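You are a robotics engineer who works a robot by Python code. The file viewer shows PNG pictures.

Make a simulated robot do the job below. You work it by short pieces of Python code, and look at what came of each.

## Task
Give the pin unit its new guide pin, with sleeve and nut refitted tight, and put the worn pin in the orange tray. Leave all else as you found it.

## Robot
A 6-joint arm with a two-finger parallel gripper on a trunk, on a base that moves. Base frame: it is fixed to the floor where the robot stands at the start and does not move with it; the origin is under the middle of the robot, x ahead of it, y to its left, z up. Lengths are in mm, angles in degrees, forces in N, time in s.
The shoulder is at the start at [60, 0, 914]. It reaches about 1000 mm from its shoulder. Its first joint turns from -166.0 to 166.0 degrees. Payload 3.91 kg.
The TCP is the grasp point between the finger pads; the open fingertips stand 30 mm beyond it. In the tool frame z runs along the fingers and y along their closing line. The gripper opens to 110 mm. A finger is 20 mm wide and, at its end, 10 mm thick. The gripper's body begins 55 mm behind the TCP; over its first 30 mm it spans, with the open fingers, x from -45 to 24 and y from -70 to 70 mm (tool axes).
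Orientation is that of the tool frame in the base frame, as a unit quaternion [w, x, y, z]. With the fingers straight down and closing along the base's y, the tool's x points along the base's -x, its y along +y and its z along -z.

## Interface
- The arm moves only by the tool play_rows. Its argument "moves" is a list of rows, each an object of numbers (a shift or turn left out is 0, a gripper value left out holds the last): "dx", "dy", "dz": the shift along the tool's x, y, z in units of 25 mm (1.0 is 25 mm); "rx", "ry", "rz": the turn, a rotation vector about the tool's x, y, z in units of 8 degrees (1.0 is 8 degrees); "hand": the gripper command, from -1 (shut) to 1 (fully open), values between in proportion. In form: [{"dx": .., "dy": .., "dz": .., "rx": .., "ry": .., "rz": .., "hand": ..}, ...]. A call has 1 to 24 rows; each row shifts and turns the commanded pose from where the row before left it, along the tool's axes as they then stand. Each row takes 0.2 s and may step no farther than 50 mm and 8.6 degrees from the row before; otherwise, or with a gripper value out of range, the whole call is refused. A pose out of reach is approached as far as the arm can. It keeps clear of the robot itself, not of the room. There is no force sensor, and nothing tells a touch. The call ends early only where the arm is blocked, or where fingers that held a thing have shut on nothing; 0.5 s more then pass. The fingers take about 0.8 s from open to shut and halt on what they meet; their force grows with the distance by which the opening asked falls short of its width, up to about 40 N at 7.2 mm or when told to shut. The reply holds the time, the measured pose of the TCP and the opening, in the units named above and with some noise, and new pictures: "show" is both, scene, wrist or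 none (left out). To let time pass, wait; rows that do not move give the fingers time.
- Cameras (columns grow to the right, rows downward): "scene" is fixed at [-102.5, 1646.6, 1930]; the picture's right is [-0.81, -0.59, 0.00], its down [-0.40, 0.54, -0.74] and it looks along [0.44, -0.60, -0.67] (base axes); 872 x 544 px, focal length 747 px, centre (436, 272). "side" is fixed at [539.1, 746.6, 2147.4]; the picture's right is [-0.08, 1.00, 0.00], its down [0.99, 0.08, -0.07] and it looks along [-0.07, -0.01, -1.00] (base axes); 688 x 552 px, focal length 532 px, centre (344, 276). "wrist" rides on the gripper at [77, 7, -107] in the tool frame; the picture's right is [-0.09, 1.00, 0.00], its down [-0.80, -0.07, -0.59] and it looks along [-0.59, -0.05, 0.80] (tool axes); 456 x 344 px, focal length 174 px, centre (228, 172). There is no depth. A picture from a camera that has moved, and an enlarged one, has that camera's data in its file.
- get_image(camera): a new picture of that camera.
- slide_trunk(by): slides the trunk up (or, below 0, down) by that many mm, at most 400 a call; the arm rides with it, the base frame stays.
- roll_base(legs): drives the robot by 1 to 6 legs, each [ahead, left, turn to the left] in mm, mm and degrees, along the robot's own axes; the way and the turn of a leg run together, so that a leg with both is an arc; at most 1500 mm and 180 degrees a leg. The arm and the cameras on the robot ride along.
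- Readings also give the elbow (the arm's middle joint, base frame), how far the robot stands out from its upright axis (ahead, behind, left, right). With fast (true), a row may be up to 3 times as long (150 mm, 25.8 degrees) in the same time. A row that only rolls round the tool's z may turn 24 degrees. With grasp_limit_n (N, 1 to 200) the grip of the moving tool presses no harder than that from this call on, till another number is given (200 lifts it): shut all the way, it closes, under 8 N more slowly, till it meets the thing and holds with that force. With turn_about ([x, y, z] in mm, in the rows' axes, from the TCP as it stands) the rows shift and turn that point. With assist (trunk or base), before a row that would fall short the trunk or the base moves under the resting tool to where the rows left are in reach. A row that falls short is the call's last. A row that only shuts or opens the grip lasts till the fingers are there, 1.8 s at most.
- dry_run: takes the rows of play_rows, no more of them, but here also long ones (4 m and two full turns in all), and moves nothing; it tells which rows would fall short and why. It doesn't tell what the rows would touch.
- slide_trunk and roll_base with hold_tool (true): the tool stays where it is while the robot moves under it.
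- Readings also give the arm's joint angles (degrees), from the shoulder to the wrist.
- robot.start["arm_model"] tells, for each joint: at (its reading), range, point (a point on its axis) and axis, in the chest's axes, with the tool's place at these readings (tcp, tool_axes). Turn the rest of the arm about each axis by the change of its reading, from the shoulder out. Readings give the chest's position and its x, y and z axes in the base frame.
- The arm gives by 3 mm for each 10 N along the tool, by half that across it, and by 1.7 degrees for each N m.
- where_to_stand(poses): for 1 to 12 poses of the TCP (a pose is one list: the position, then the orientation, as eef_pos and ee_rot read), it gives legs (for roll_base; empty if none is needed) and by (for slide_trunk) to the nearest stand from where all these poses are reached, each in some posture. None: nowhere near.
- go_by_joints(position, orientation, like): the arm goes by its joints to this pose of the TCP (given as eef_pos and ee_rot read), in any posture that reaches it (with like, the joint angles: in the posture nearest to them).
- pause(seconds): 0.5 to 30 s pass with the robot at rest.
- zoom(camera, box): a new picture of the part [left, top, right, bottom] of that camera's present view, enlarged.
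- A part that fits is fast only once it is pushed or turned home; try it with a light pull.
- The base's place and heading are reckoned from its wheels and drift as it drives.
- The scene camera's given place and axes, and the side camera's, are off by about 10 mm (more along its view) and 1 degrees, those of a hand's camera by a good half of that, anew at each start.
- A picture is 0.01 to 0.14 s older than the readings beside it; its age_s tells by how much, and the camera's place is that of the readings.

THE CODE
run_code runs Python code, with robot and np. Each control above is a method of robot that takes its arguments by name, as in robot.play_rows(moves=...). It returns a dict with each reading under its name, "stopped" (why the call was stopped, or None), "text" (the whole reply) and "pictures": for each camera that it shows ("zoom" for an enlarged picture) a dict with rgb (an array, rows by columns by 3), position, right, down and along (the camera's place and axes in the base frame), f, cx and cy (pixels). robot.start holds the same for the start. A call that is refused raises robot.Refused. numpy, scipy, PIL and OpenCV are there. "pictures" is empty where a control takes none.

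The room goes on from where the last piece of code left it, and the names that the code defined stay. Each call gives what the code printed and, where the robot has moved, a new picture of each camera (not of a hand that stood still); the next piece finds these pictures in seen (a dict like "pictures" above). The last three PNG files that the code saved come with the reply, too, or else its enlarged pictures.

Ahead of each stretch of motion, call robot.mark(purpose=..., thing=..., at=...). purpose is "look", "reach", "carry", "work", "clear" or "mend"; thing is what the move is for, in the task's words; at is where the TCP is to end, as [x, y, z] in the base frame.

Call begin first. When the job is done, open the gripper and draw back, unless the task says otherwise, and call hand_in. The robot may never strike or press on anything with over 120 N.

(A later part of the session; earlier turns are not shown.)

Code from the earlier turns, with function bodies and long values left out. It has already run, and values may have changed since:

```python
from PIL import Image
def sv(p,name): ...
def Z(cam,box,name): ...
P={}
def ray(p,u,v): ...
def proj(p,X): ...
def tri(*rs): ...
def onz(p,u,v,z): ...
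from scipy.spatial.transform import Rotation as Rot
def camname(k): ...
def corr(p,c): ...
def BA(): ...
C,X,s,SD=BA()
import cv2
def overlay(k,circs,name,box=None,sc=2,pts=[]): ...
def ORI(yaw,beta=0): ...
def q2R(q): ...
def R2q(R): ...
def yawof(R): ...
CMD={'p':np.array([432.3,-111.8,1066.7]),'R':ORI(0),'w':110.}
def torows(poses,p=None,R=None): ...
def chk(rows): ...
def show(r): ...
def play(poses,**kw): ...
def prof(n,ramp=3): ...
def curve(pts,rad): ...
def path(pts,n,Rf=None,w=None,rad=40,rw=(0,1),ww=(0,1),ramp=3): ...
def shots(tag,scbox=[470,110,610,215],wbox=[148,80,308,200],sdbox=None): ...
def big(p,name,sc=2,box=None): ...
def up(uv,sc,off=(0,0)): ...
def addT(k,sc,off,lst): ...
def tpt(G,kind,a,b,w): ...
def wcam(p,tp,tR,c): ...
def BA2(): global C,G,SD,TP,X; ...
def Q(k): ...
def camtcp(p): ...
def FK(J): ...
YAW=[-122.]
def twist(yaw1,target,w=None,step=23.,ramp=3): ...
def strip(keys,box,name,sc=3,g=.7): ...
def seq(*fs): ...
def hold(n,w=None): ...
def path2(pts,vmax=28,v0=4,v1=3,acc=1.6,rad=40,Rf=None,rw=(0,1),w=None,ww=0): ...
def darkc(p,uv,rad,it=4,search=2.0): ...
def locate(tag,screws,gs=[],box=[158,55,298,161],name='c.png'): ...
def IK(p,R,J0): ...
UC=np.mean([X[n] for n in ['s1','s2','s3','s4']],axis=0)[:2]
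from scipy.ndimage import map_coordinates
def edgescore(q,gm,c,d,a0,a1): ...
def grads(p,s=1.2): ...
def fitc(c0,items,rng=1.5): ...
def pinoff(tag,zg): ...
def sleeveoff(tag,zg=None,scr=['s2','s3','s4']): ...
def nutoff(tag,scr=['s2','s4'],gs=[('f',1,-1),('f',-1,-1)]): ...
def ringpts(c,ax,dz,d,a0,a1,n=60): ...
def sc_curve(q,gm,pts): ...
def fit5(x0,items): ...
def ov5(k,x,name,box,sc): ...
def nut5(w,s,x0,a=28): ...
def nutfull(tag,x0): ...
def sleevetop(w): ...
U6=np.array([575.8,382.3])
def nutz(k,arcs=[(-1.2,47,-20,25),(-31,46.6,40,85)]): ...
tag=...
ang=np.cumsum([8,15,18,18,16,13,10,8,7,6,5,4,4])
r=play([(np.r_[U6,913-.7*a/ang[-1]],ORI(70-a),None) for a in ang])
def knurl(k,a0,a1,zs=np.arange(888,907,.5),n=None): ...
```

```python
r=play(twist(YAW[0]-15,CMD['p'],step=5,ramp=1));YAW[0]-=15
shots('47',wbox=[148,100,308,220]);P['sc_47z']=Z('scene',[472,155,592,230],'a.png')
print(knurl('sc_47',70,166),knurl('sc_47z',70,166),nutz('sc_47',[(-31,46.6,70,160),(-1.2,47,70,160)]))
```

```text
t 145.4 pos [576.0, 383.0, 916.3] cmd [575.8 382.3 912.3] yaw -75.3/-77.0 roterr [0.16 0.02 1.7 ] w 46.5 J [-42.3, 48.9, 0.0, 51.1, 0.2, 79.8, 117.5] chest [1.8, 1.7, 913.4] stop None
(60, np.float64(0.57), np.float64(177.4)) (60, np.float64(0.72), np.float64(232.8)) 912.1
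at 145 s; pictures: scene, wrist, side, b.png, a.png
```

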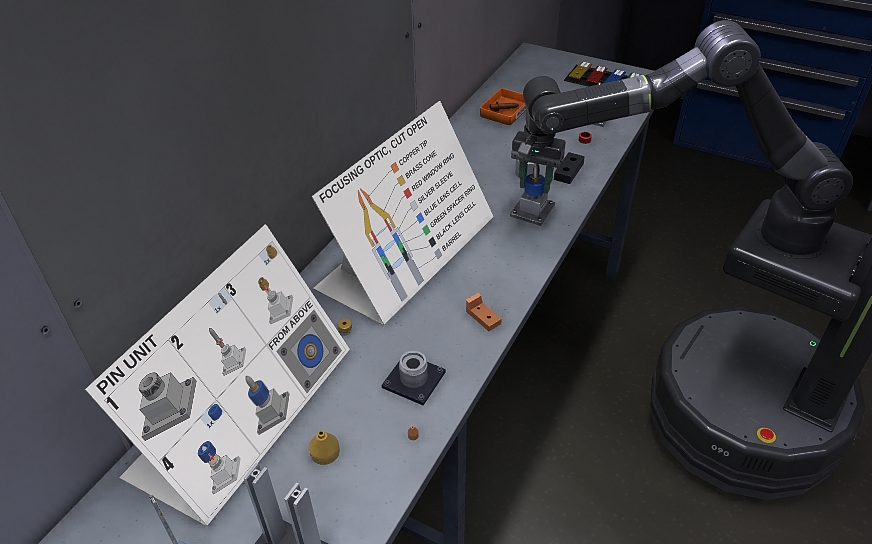

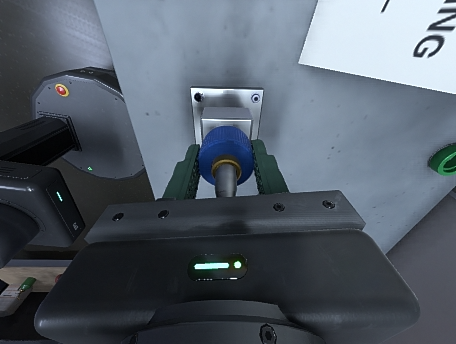

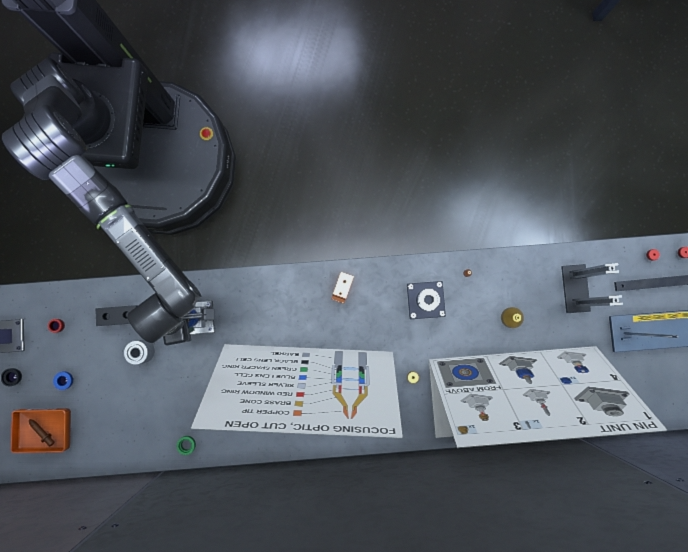

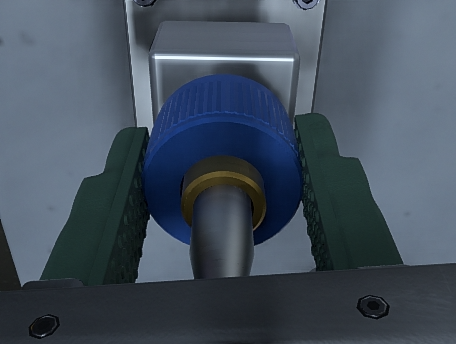

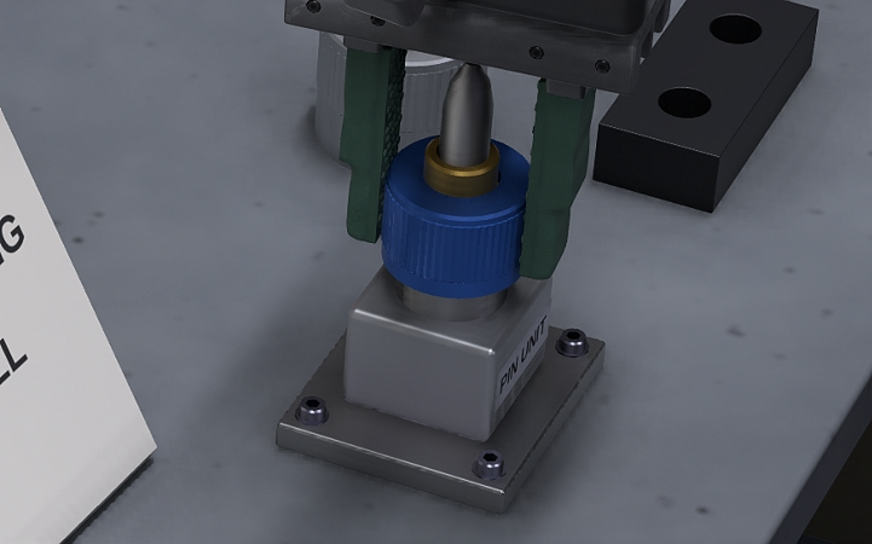

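```python
r=play(twist(YAW[0]-4,CMD['p'],step=2,ramp=1));YAW[0]-=4
shots('48',wbox=[148,100,308,220]);P['sc_48z']=Z('scene',[472,155,592,230],'a.png')
print(knurl('sc_48',70,160),knurl('sc_48z',70,160),knurl('sc_47z',70,160))
```

```text
t 146.2 pos [574.7, 381.8, 915.9] cmd [575.8 382.3 912.3] yaw -78.8/-81.0 roterr [0.07 0.09 2.2 ] w 46.5 J [-42.3, 48.8, 0.0, 51.2, 0.2, 79.7, 121.2] chest [2.0, 1.7, 913.4] stop None
(59, np.float64(1.3), np.float64(151.9)) (61, np.float64(-0.16), np.float64(127.5)) (60, np.float64(0.71), np.float64(218.4))
at 146 s; pictures: scene, wrist, side, b.png, a.png
```

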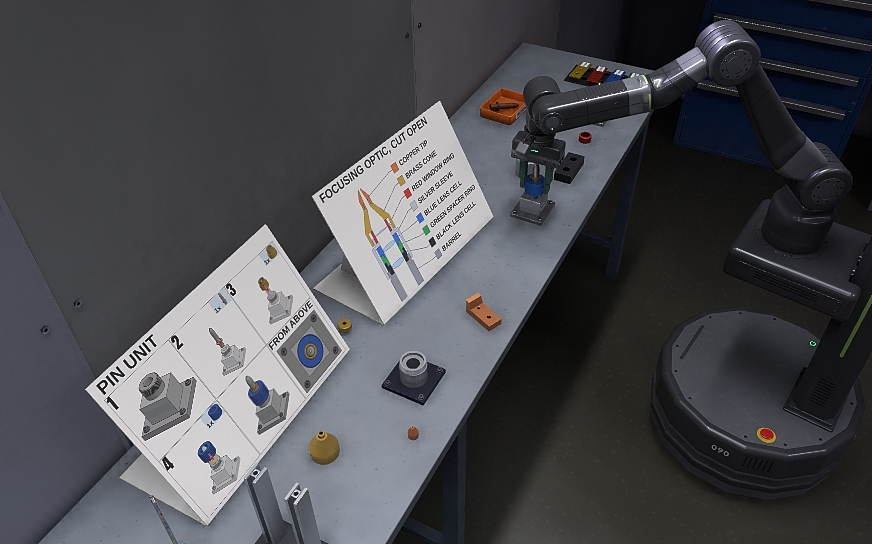

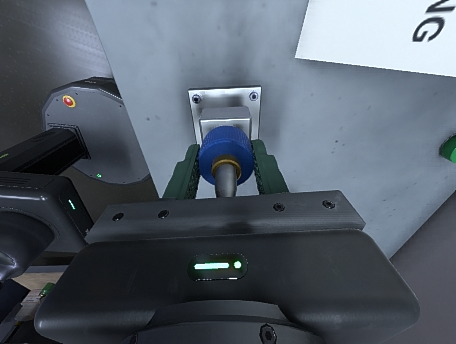

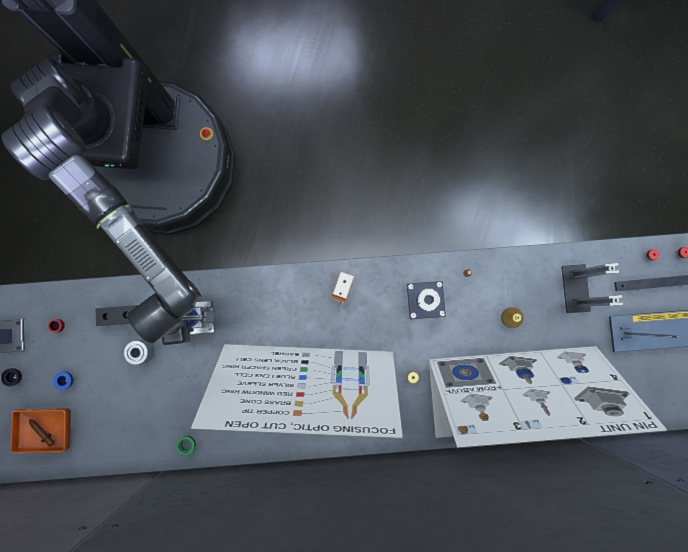

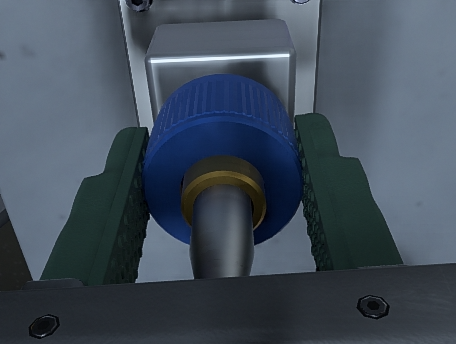

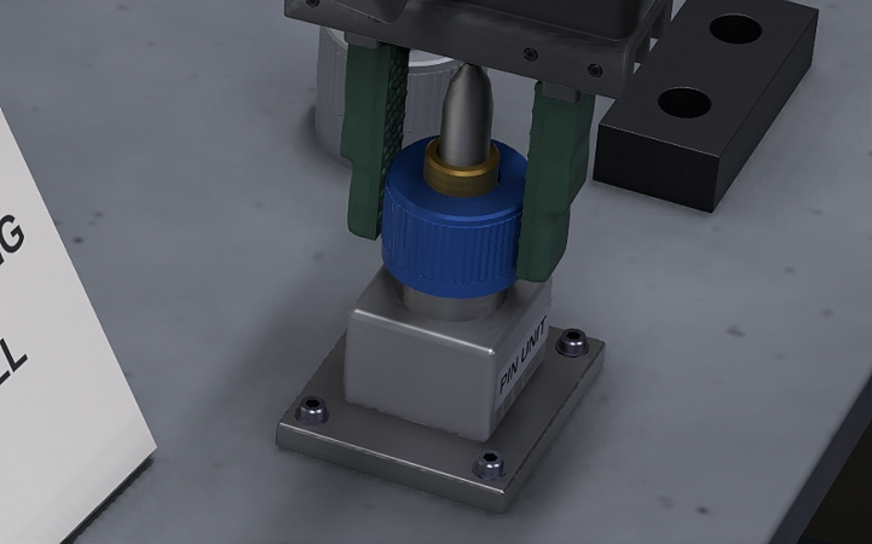

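```python
for k in ['sc_46','sc_46z','sc_47','sc_47z','sc_48','sc_48z']: print(k,knurl(k,70,160,n=60))
def knw(k):
    q=wcam(P[k],np.zeros(3),Rot.identity(),C['wrist']);g=P[k]['rgb'].astype(float).mean(2);a=np.radians(np.arange(-40,40,.25));s=0
    for z in np.arange(9,25,.5):
        uv=proj(q,np.c_[23.8*np.cos(a),23.8*np.sin(a),z+0*a]);s=s+map_coordinates(g,[uv[:,1]-.5,uv[:,0]-.5],order=1)
    s=(s-np.polyval(np.polyfit(a,s,4),a))*np.hanning(len(a));F=(s*np.exp(60j*a)).sum();return round(np.degrees(np.angle(F))/60,2),round(abs(F))
for k in ['w_45','w_46','w_47','w_48']: print(k,knw(k))
ims=[]
for k in ['w_45','w_46','w_47','w_48']:
    g=P[k]['rgb'][70:135,150:300].astype(float).mean(2);g=np.clip(128+12*(g-cv2.GaussianBlur(g,(0,0),4)),0,255).astype('uint8');ims.append(cv2.resize(g,None,fx=6,fy=4,interpolation=cv2.INTER_CUBIC))
Image.fromarray(np.vstack(ims)).save('a.png')
```

```text
sc_46 (60, np.float64(1.25), np.float64(140.0))
sc_46z (60, np.float64(1.45), np.float64(184.1))
sc_47 (60, np.float64(0.59), np.float64(149.7))
sc_47z (60, np.float64(0.71), np.float64(218.4))
sc_48 (60, np.float64(-2.63), np.float64(151.4))
sc_48z (60, np.float64(-2.35), np.float64(125.6))
w_45 (np.float64(-2.18), 1606)
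w_46 (np.float64(1.55), 5744)
w_47 (np.float64(-0.29), 5943)
w_48 (np.float64(-0.96), 3956)
at 146 s; pictures: a.png
```

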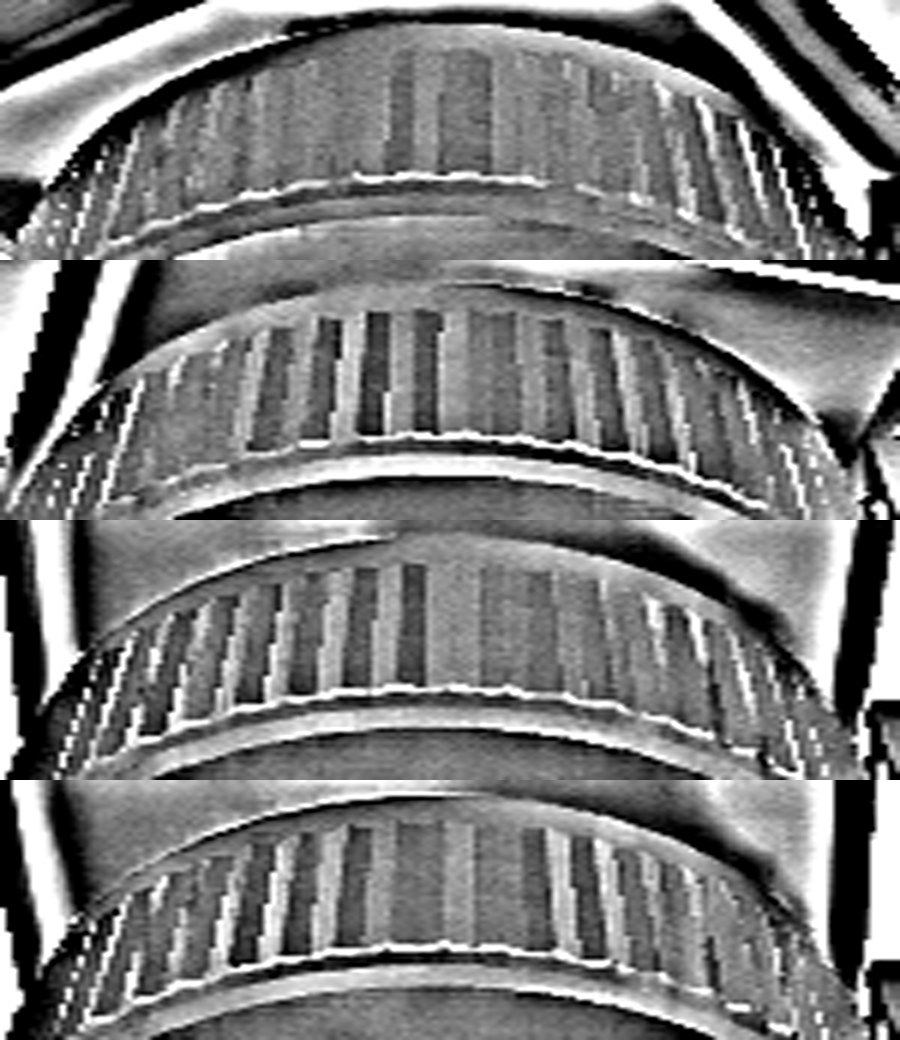

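```python
def edgepos(k,dz,d,a0,a1,z0=911.8):
    q=Q(k);im=P[k]['rgb'].astype(float);ch=im[...,2]-im[...,0];a=np.radians(np.arange(a0,a1,.3));zs=np.arange(-1.8,1.8,.05);out=[]
    pr=np.array([map_coordinates(ch,(proj(q,np.c_[576+d/2*np.cos(a),382.55+d/2*np.sin(a),z0+dz+z+0*a])-.5).T[::-1],order=1).mean() for z in zs])
    lo,hi=pr[:10].mean(),pr[-10:].mean();return z0+zs[-1]-((pr-lo)/(hi-lo)).sum()*.05
for k in ['sc_unit','sc_46z','sc_47z','sc_48z','sc_1','sc_46','sc_47','sc_48']: print(k,round(edgepos(k,-31,46.6,90,150),3),round(edgepos(k,-31,46.6,60,110),3))
for k,z in [('sc_3',911.8),('sc_4',913.2),('sc_7',914.55),('sc_9',915.95),('sc_41',916.25),('sc_42',914.95),('sc_43',913.5),('sc_44',912.3),('sc_46',911.8),('sc_47',911.8),('sc_48',911.8)]: print(k,round(edgepos(k,-31,46.6,60,85,z),3))
```

```text
sc_unit 911.791 911.802
sc_46z 911.736 911.729
sc_47z 911.692 911.713
sc_48z 911.68 911.712
sc_1 911.797 911.759
sc_46 911.766 911.711
sc_47 911.728 911.691
sc_48 911.705 911.684
sc_3 911.724
sc_4 913.157
sc_7 914.508
sc_9 915.858
sc_41 916.183
sc_42 914.824
sc_43 913.45
sc_44 912.203
sc_46 911.671
sc_47 911.652
sc_48 911.642
at 146 s; pictures: none, as the robot has not moved
```

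```python
r=play(twist(YAW[0]-10,CMD['p'],step=2.6,ramp=1));YAW[0]-=10
shots('49',wbox=[148,100,308,220]);print(knurl('sc_49',65,150,n=60),knw('w_49'),edgepos('sc_49',-31,46.6,60,110))
r=play(path([[*U6,917]],2))
shots('50',wbox=[148,100,308,220]);print(knurl('sc_50',65,150,n=60),knw('w_50'),edgepos('sc_50',-31,46.6,60,110))
```

```text
t 147.3 pos [574.6, 381.4, 915.9] cmd [575.8 382.3 912.3] yaw -89.4/-91.0 roterr [0.   0.   1.65] w 47.0 J [-42.3, 48.9, 0.0, 51.1, 0.1, 79.9, 131.6] chest [1.7, 1.4, 913.4] stop None
(60, np.float64(1.96), np.float64(181.9)) (np.float64(2.19), 11027) 911.677020285599
t 148.0 pos [574.7, 381.5, 915.9] cmd [575.8 382.3 917. ] yaw -89.7/-91.0 roterr [0.   0.16 1.32] w 46.8 J [-42.3, 48.8, 0.0, 51.2, 0.0, 79.9, 131.9] chest [2.3, 1.7, 913.2] stop None
(60, np.float64(1.92), np.float64(191.5)) (np.float64(1.78), 9110) 911.6765670369458
at 148 s; pictures: scene, wrist, side, a.png, b.png
```

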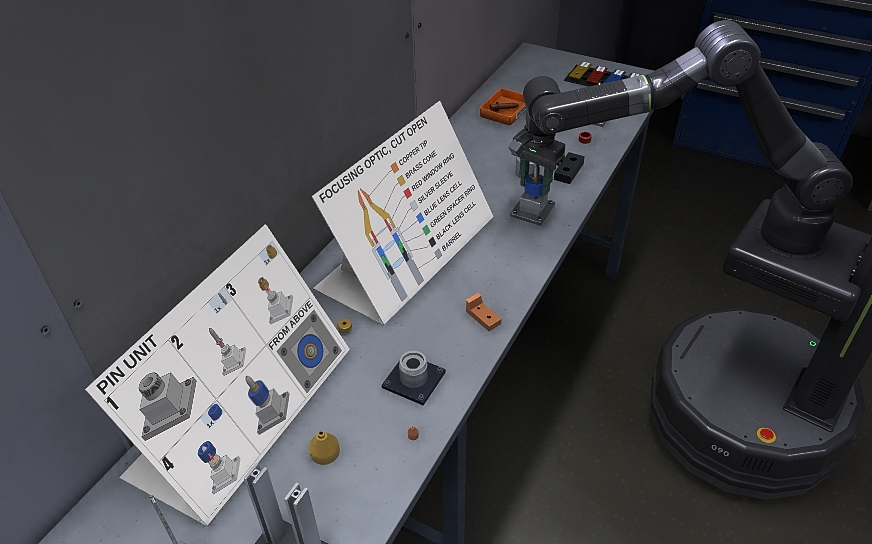

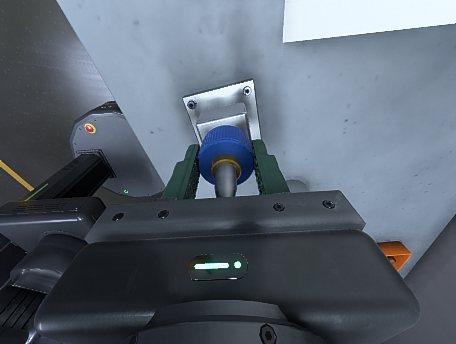

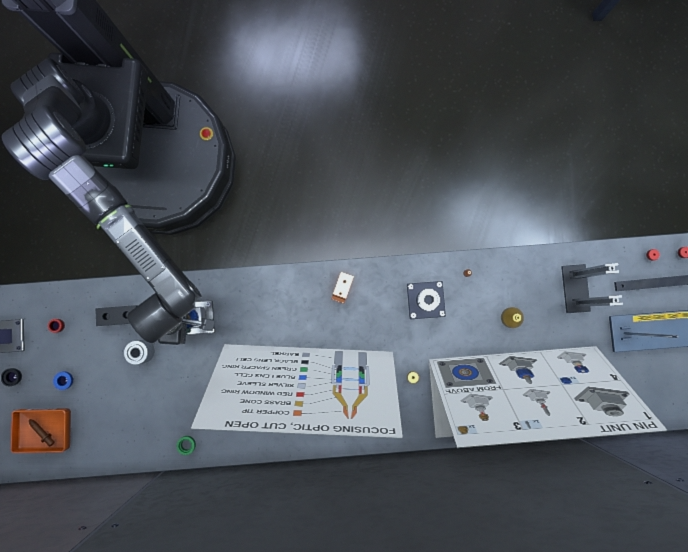

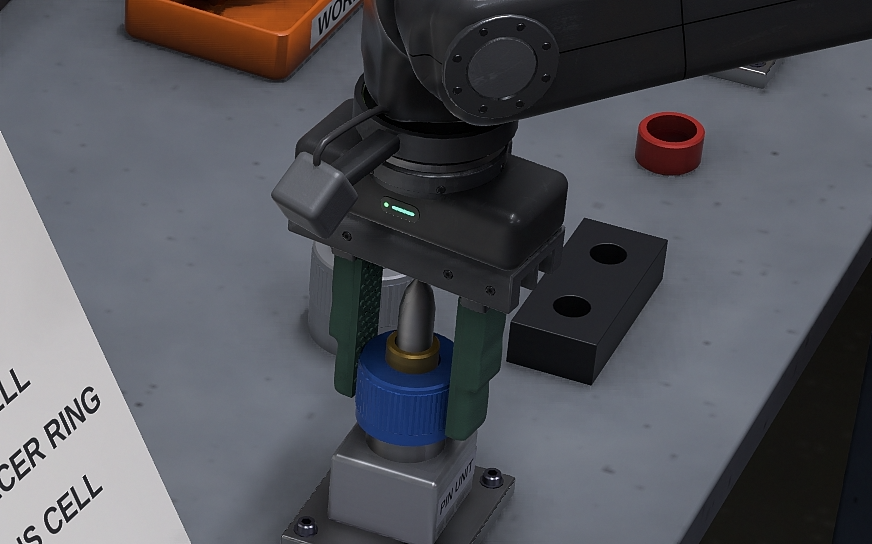

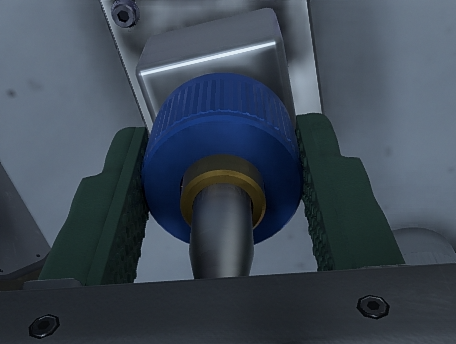

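```python
robot.mark(purpose='clear',thing='nut',at=[500,300,1060])
r=play(hold(1,80))
ps=path2([[*U6,1045],[500,300,1060]],rad=40,v0=8,v1=8,vmax=30,w=110,ww=.3);t=robot.dry_run(moves=torows(ps))['text'];print(t);assert 'every row' in t
r=play(ps)
P['sc_end']=Z('scene',[472,155,592,230],'a.png');P['sd_end']=Z('side',[0,290,220,466],'b.png')
print(knurl('sc_end',65,150,n=60),edgepos('sc_end',-31,46.6,90,150))
now=robot.get_image(camera='scene')['pictures']['scene']['rgb'].astype(float);d=np.abs(now-robot.start['pictures']['scene']['rgb']).max(2)
Image.fromarray(np.clip(d*4,0,255).astype('uint8')).save('c.png')
```

```text
t 148.8 pos [576.8, 382.6, 919.4] cmd [575.8 382.3 917. ] yaw -90.5/-91.0 roterr [ 0.08 -0.08  0.51] w 79.8 J [-42.3, 48.8, 0.0, 50.6, 0.0, 80.6, 132.9] chest [1.9, 1.6, 913.5] stop None
every row is in reach
t 151.5 pos [502.4, 299.1, 1062.9] cmd [ 500.  300. 1060.] yaw -90.7/-91.0 roterr [-0.08  0.24  0.27] w 110.0 J [-41.1, 29.5, 0.0, 59.5, 0.0, 91.1, 131.7] chest [1.5, 1.2, 913.4] stop None
(60, np.float64(1.97), np.float64(199.7)) 911.6912738657749
at 151 s; pictures: scene, wrist, side, a.png, b.png, c.png
```

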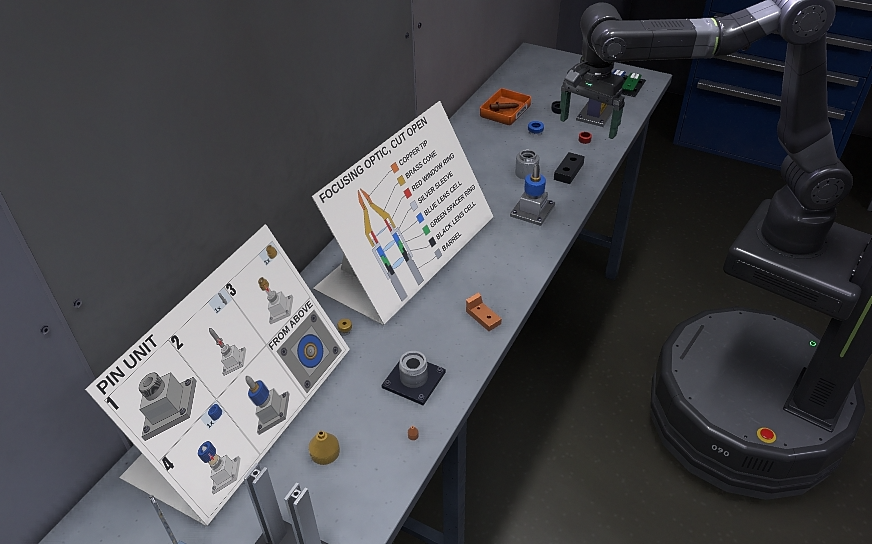

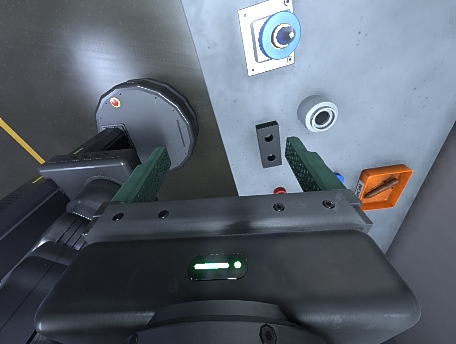

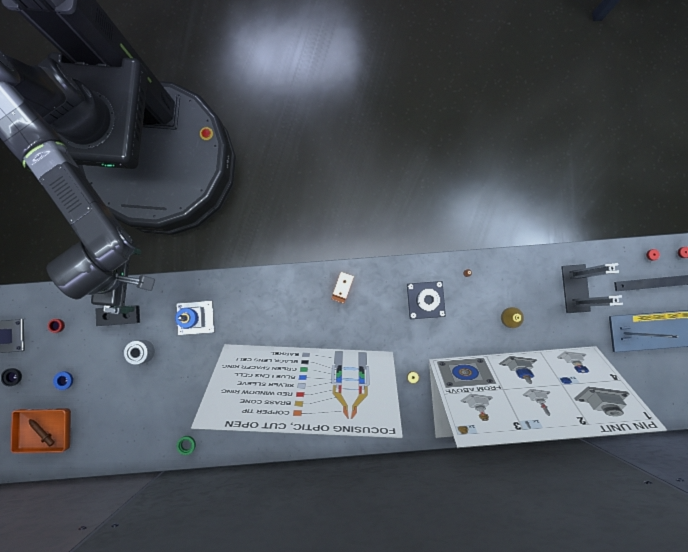

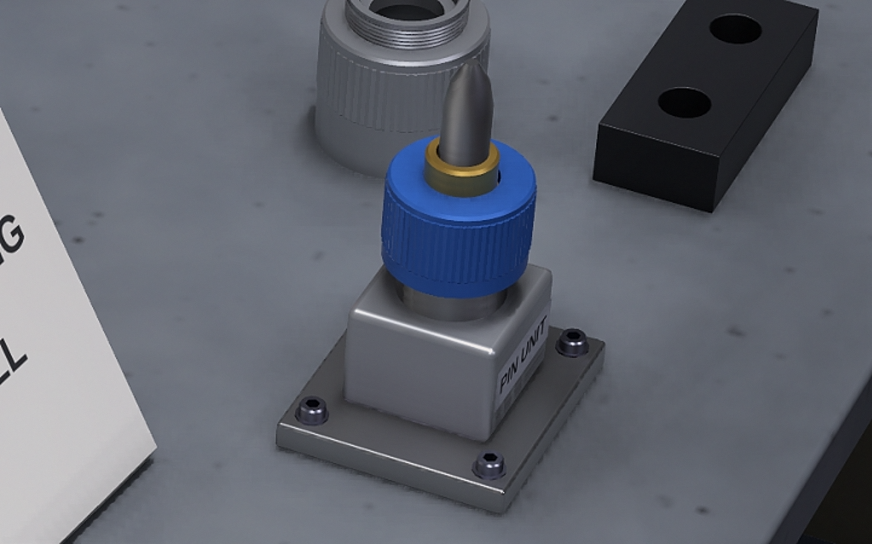

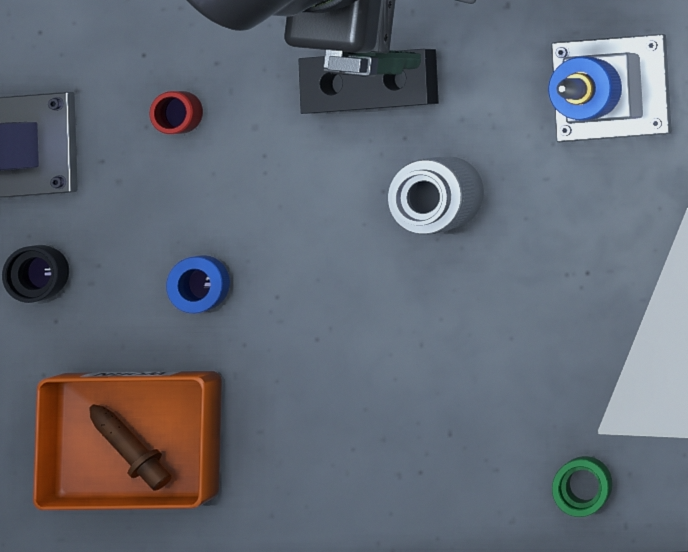

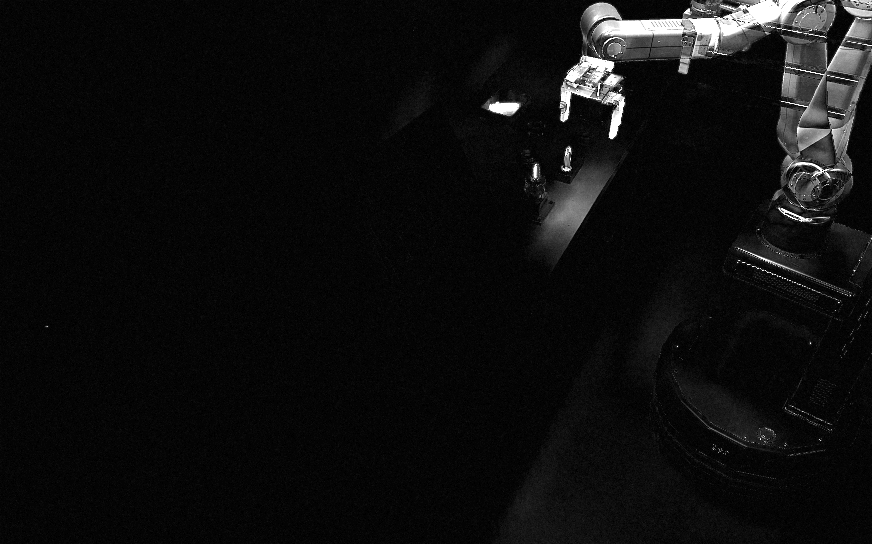

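Request:
hand_in()

```text
Handed in.
```

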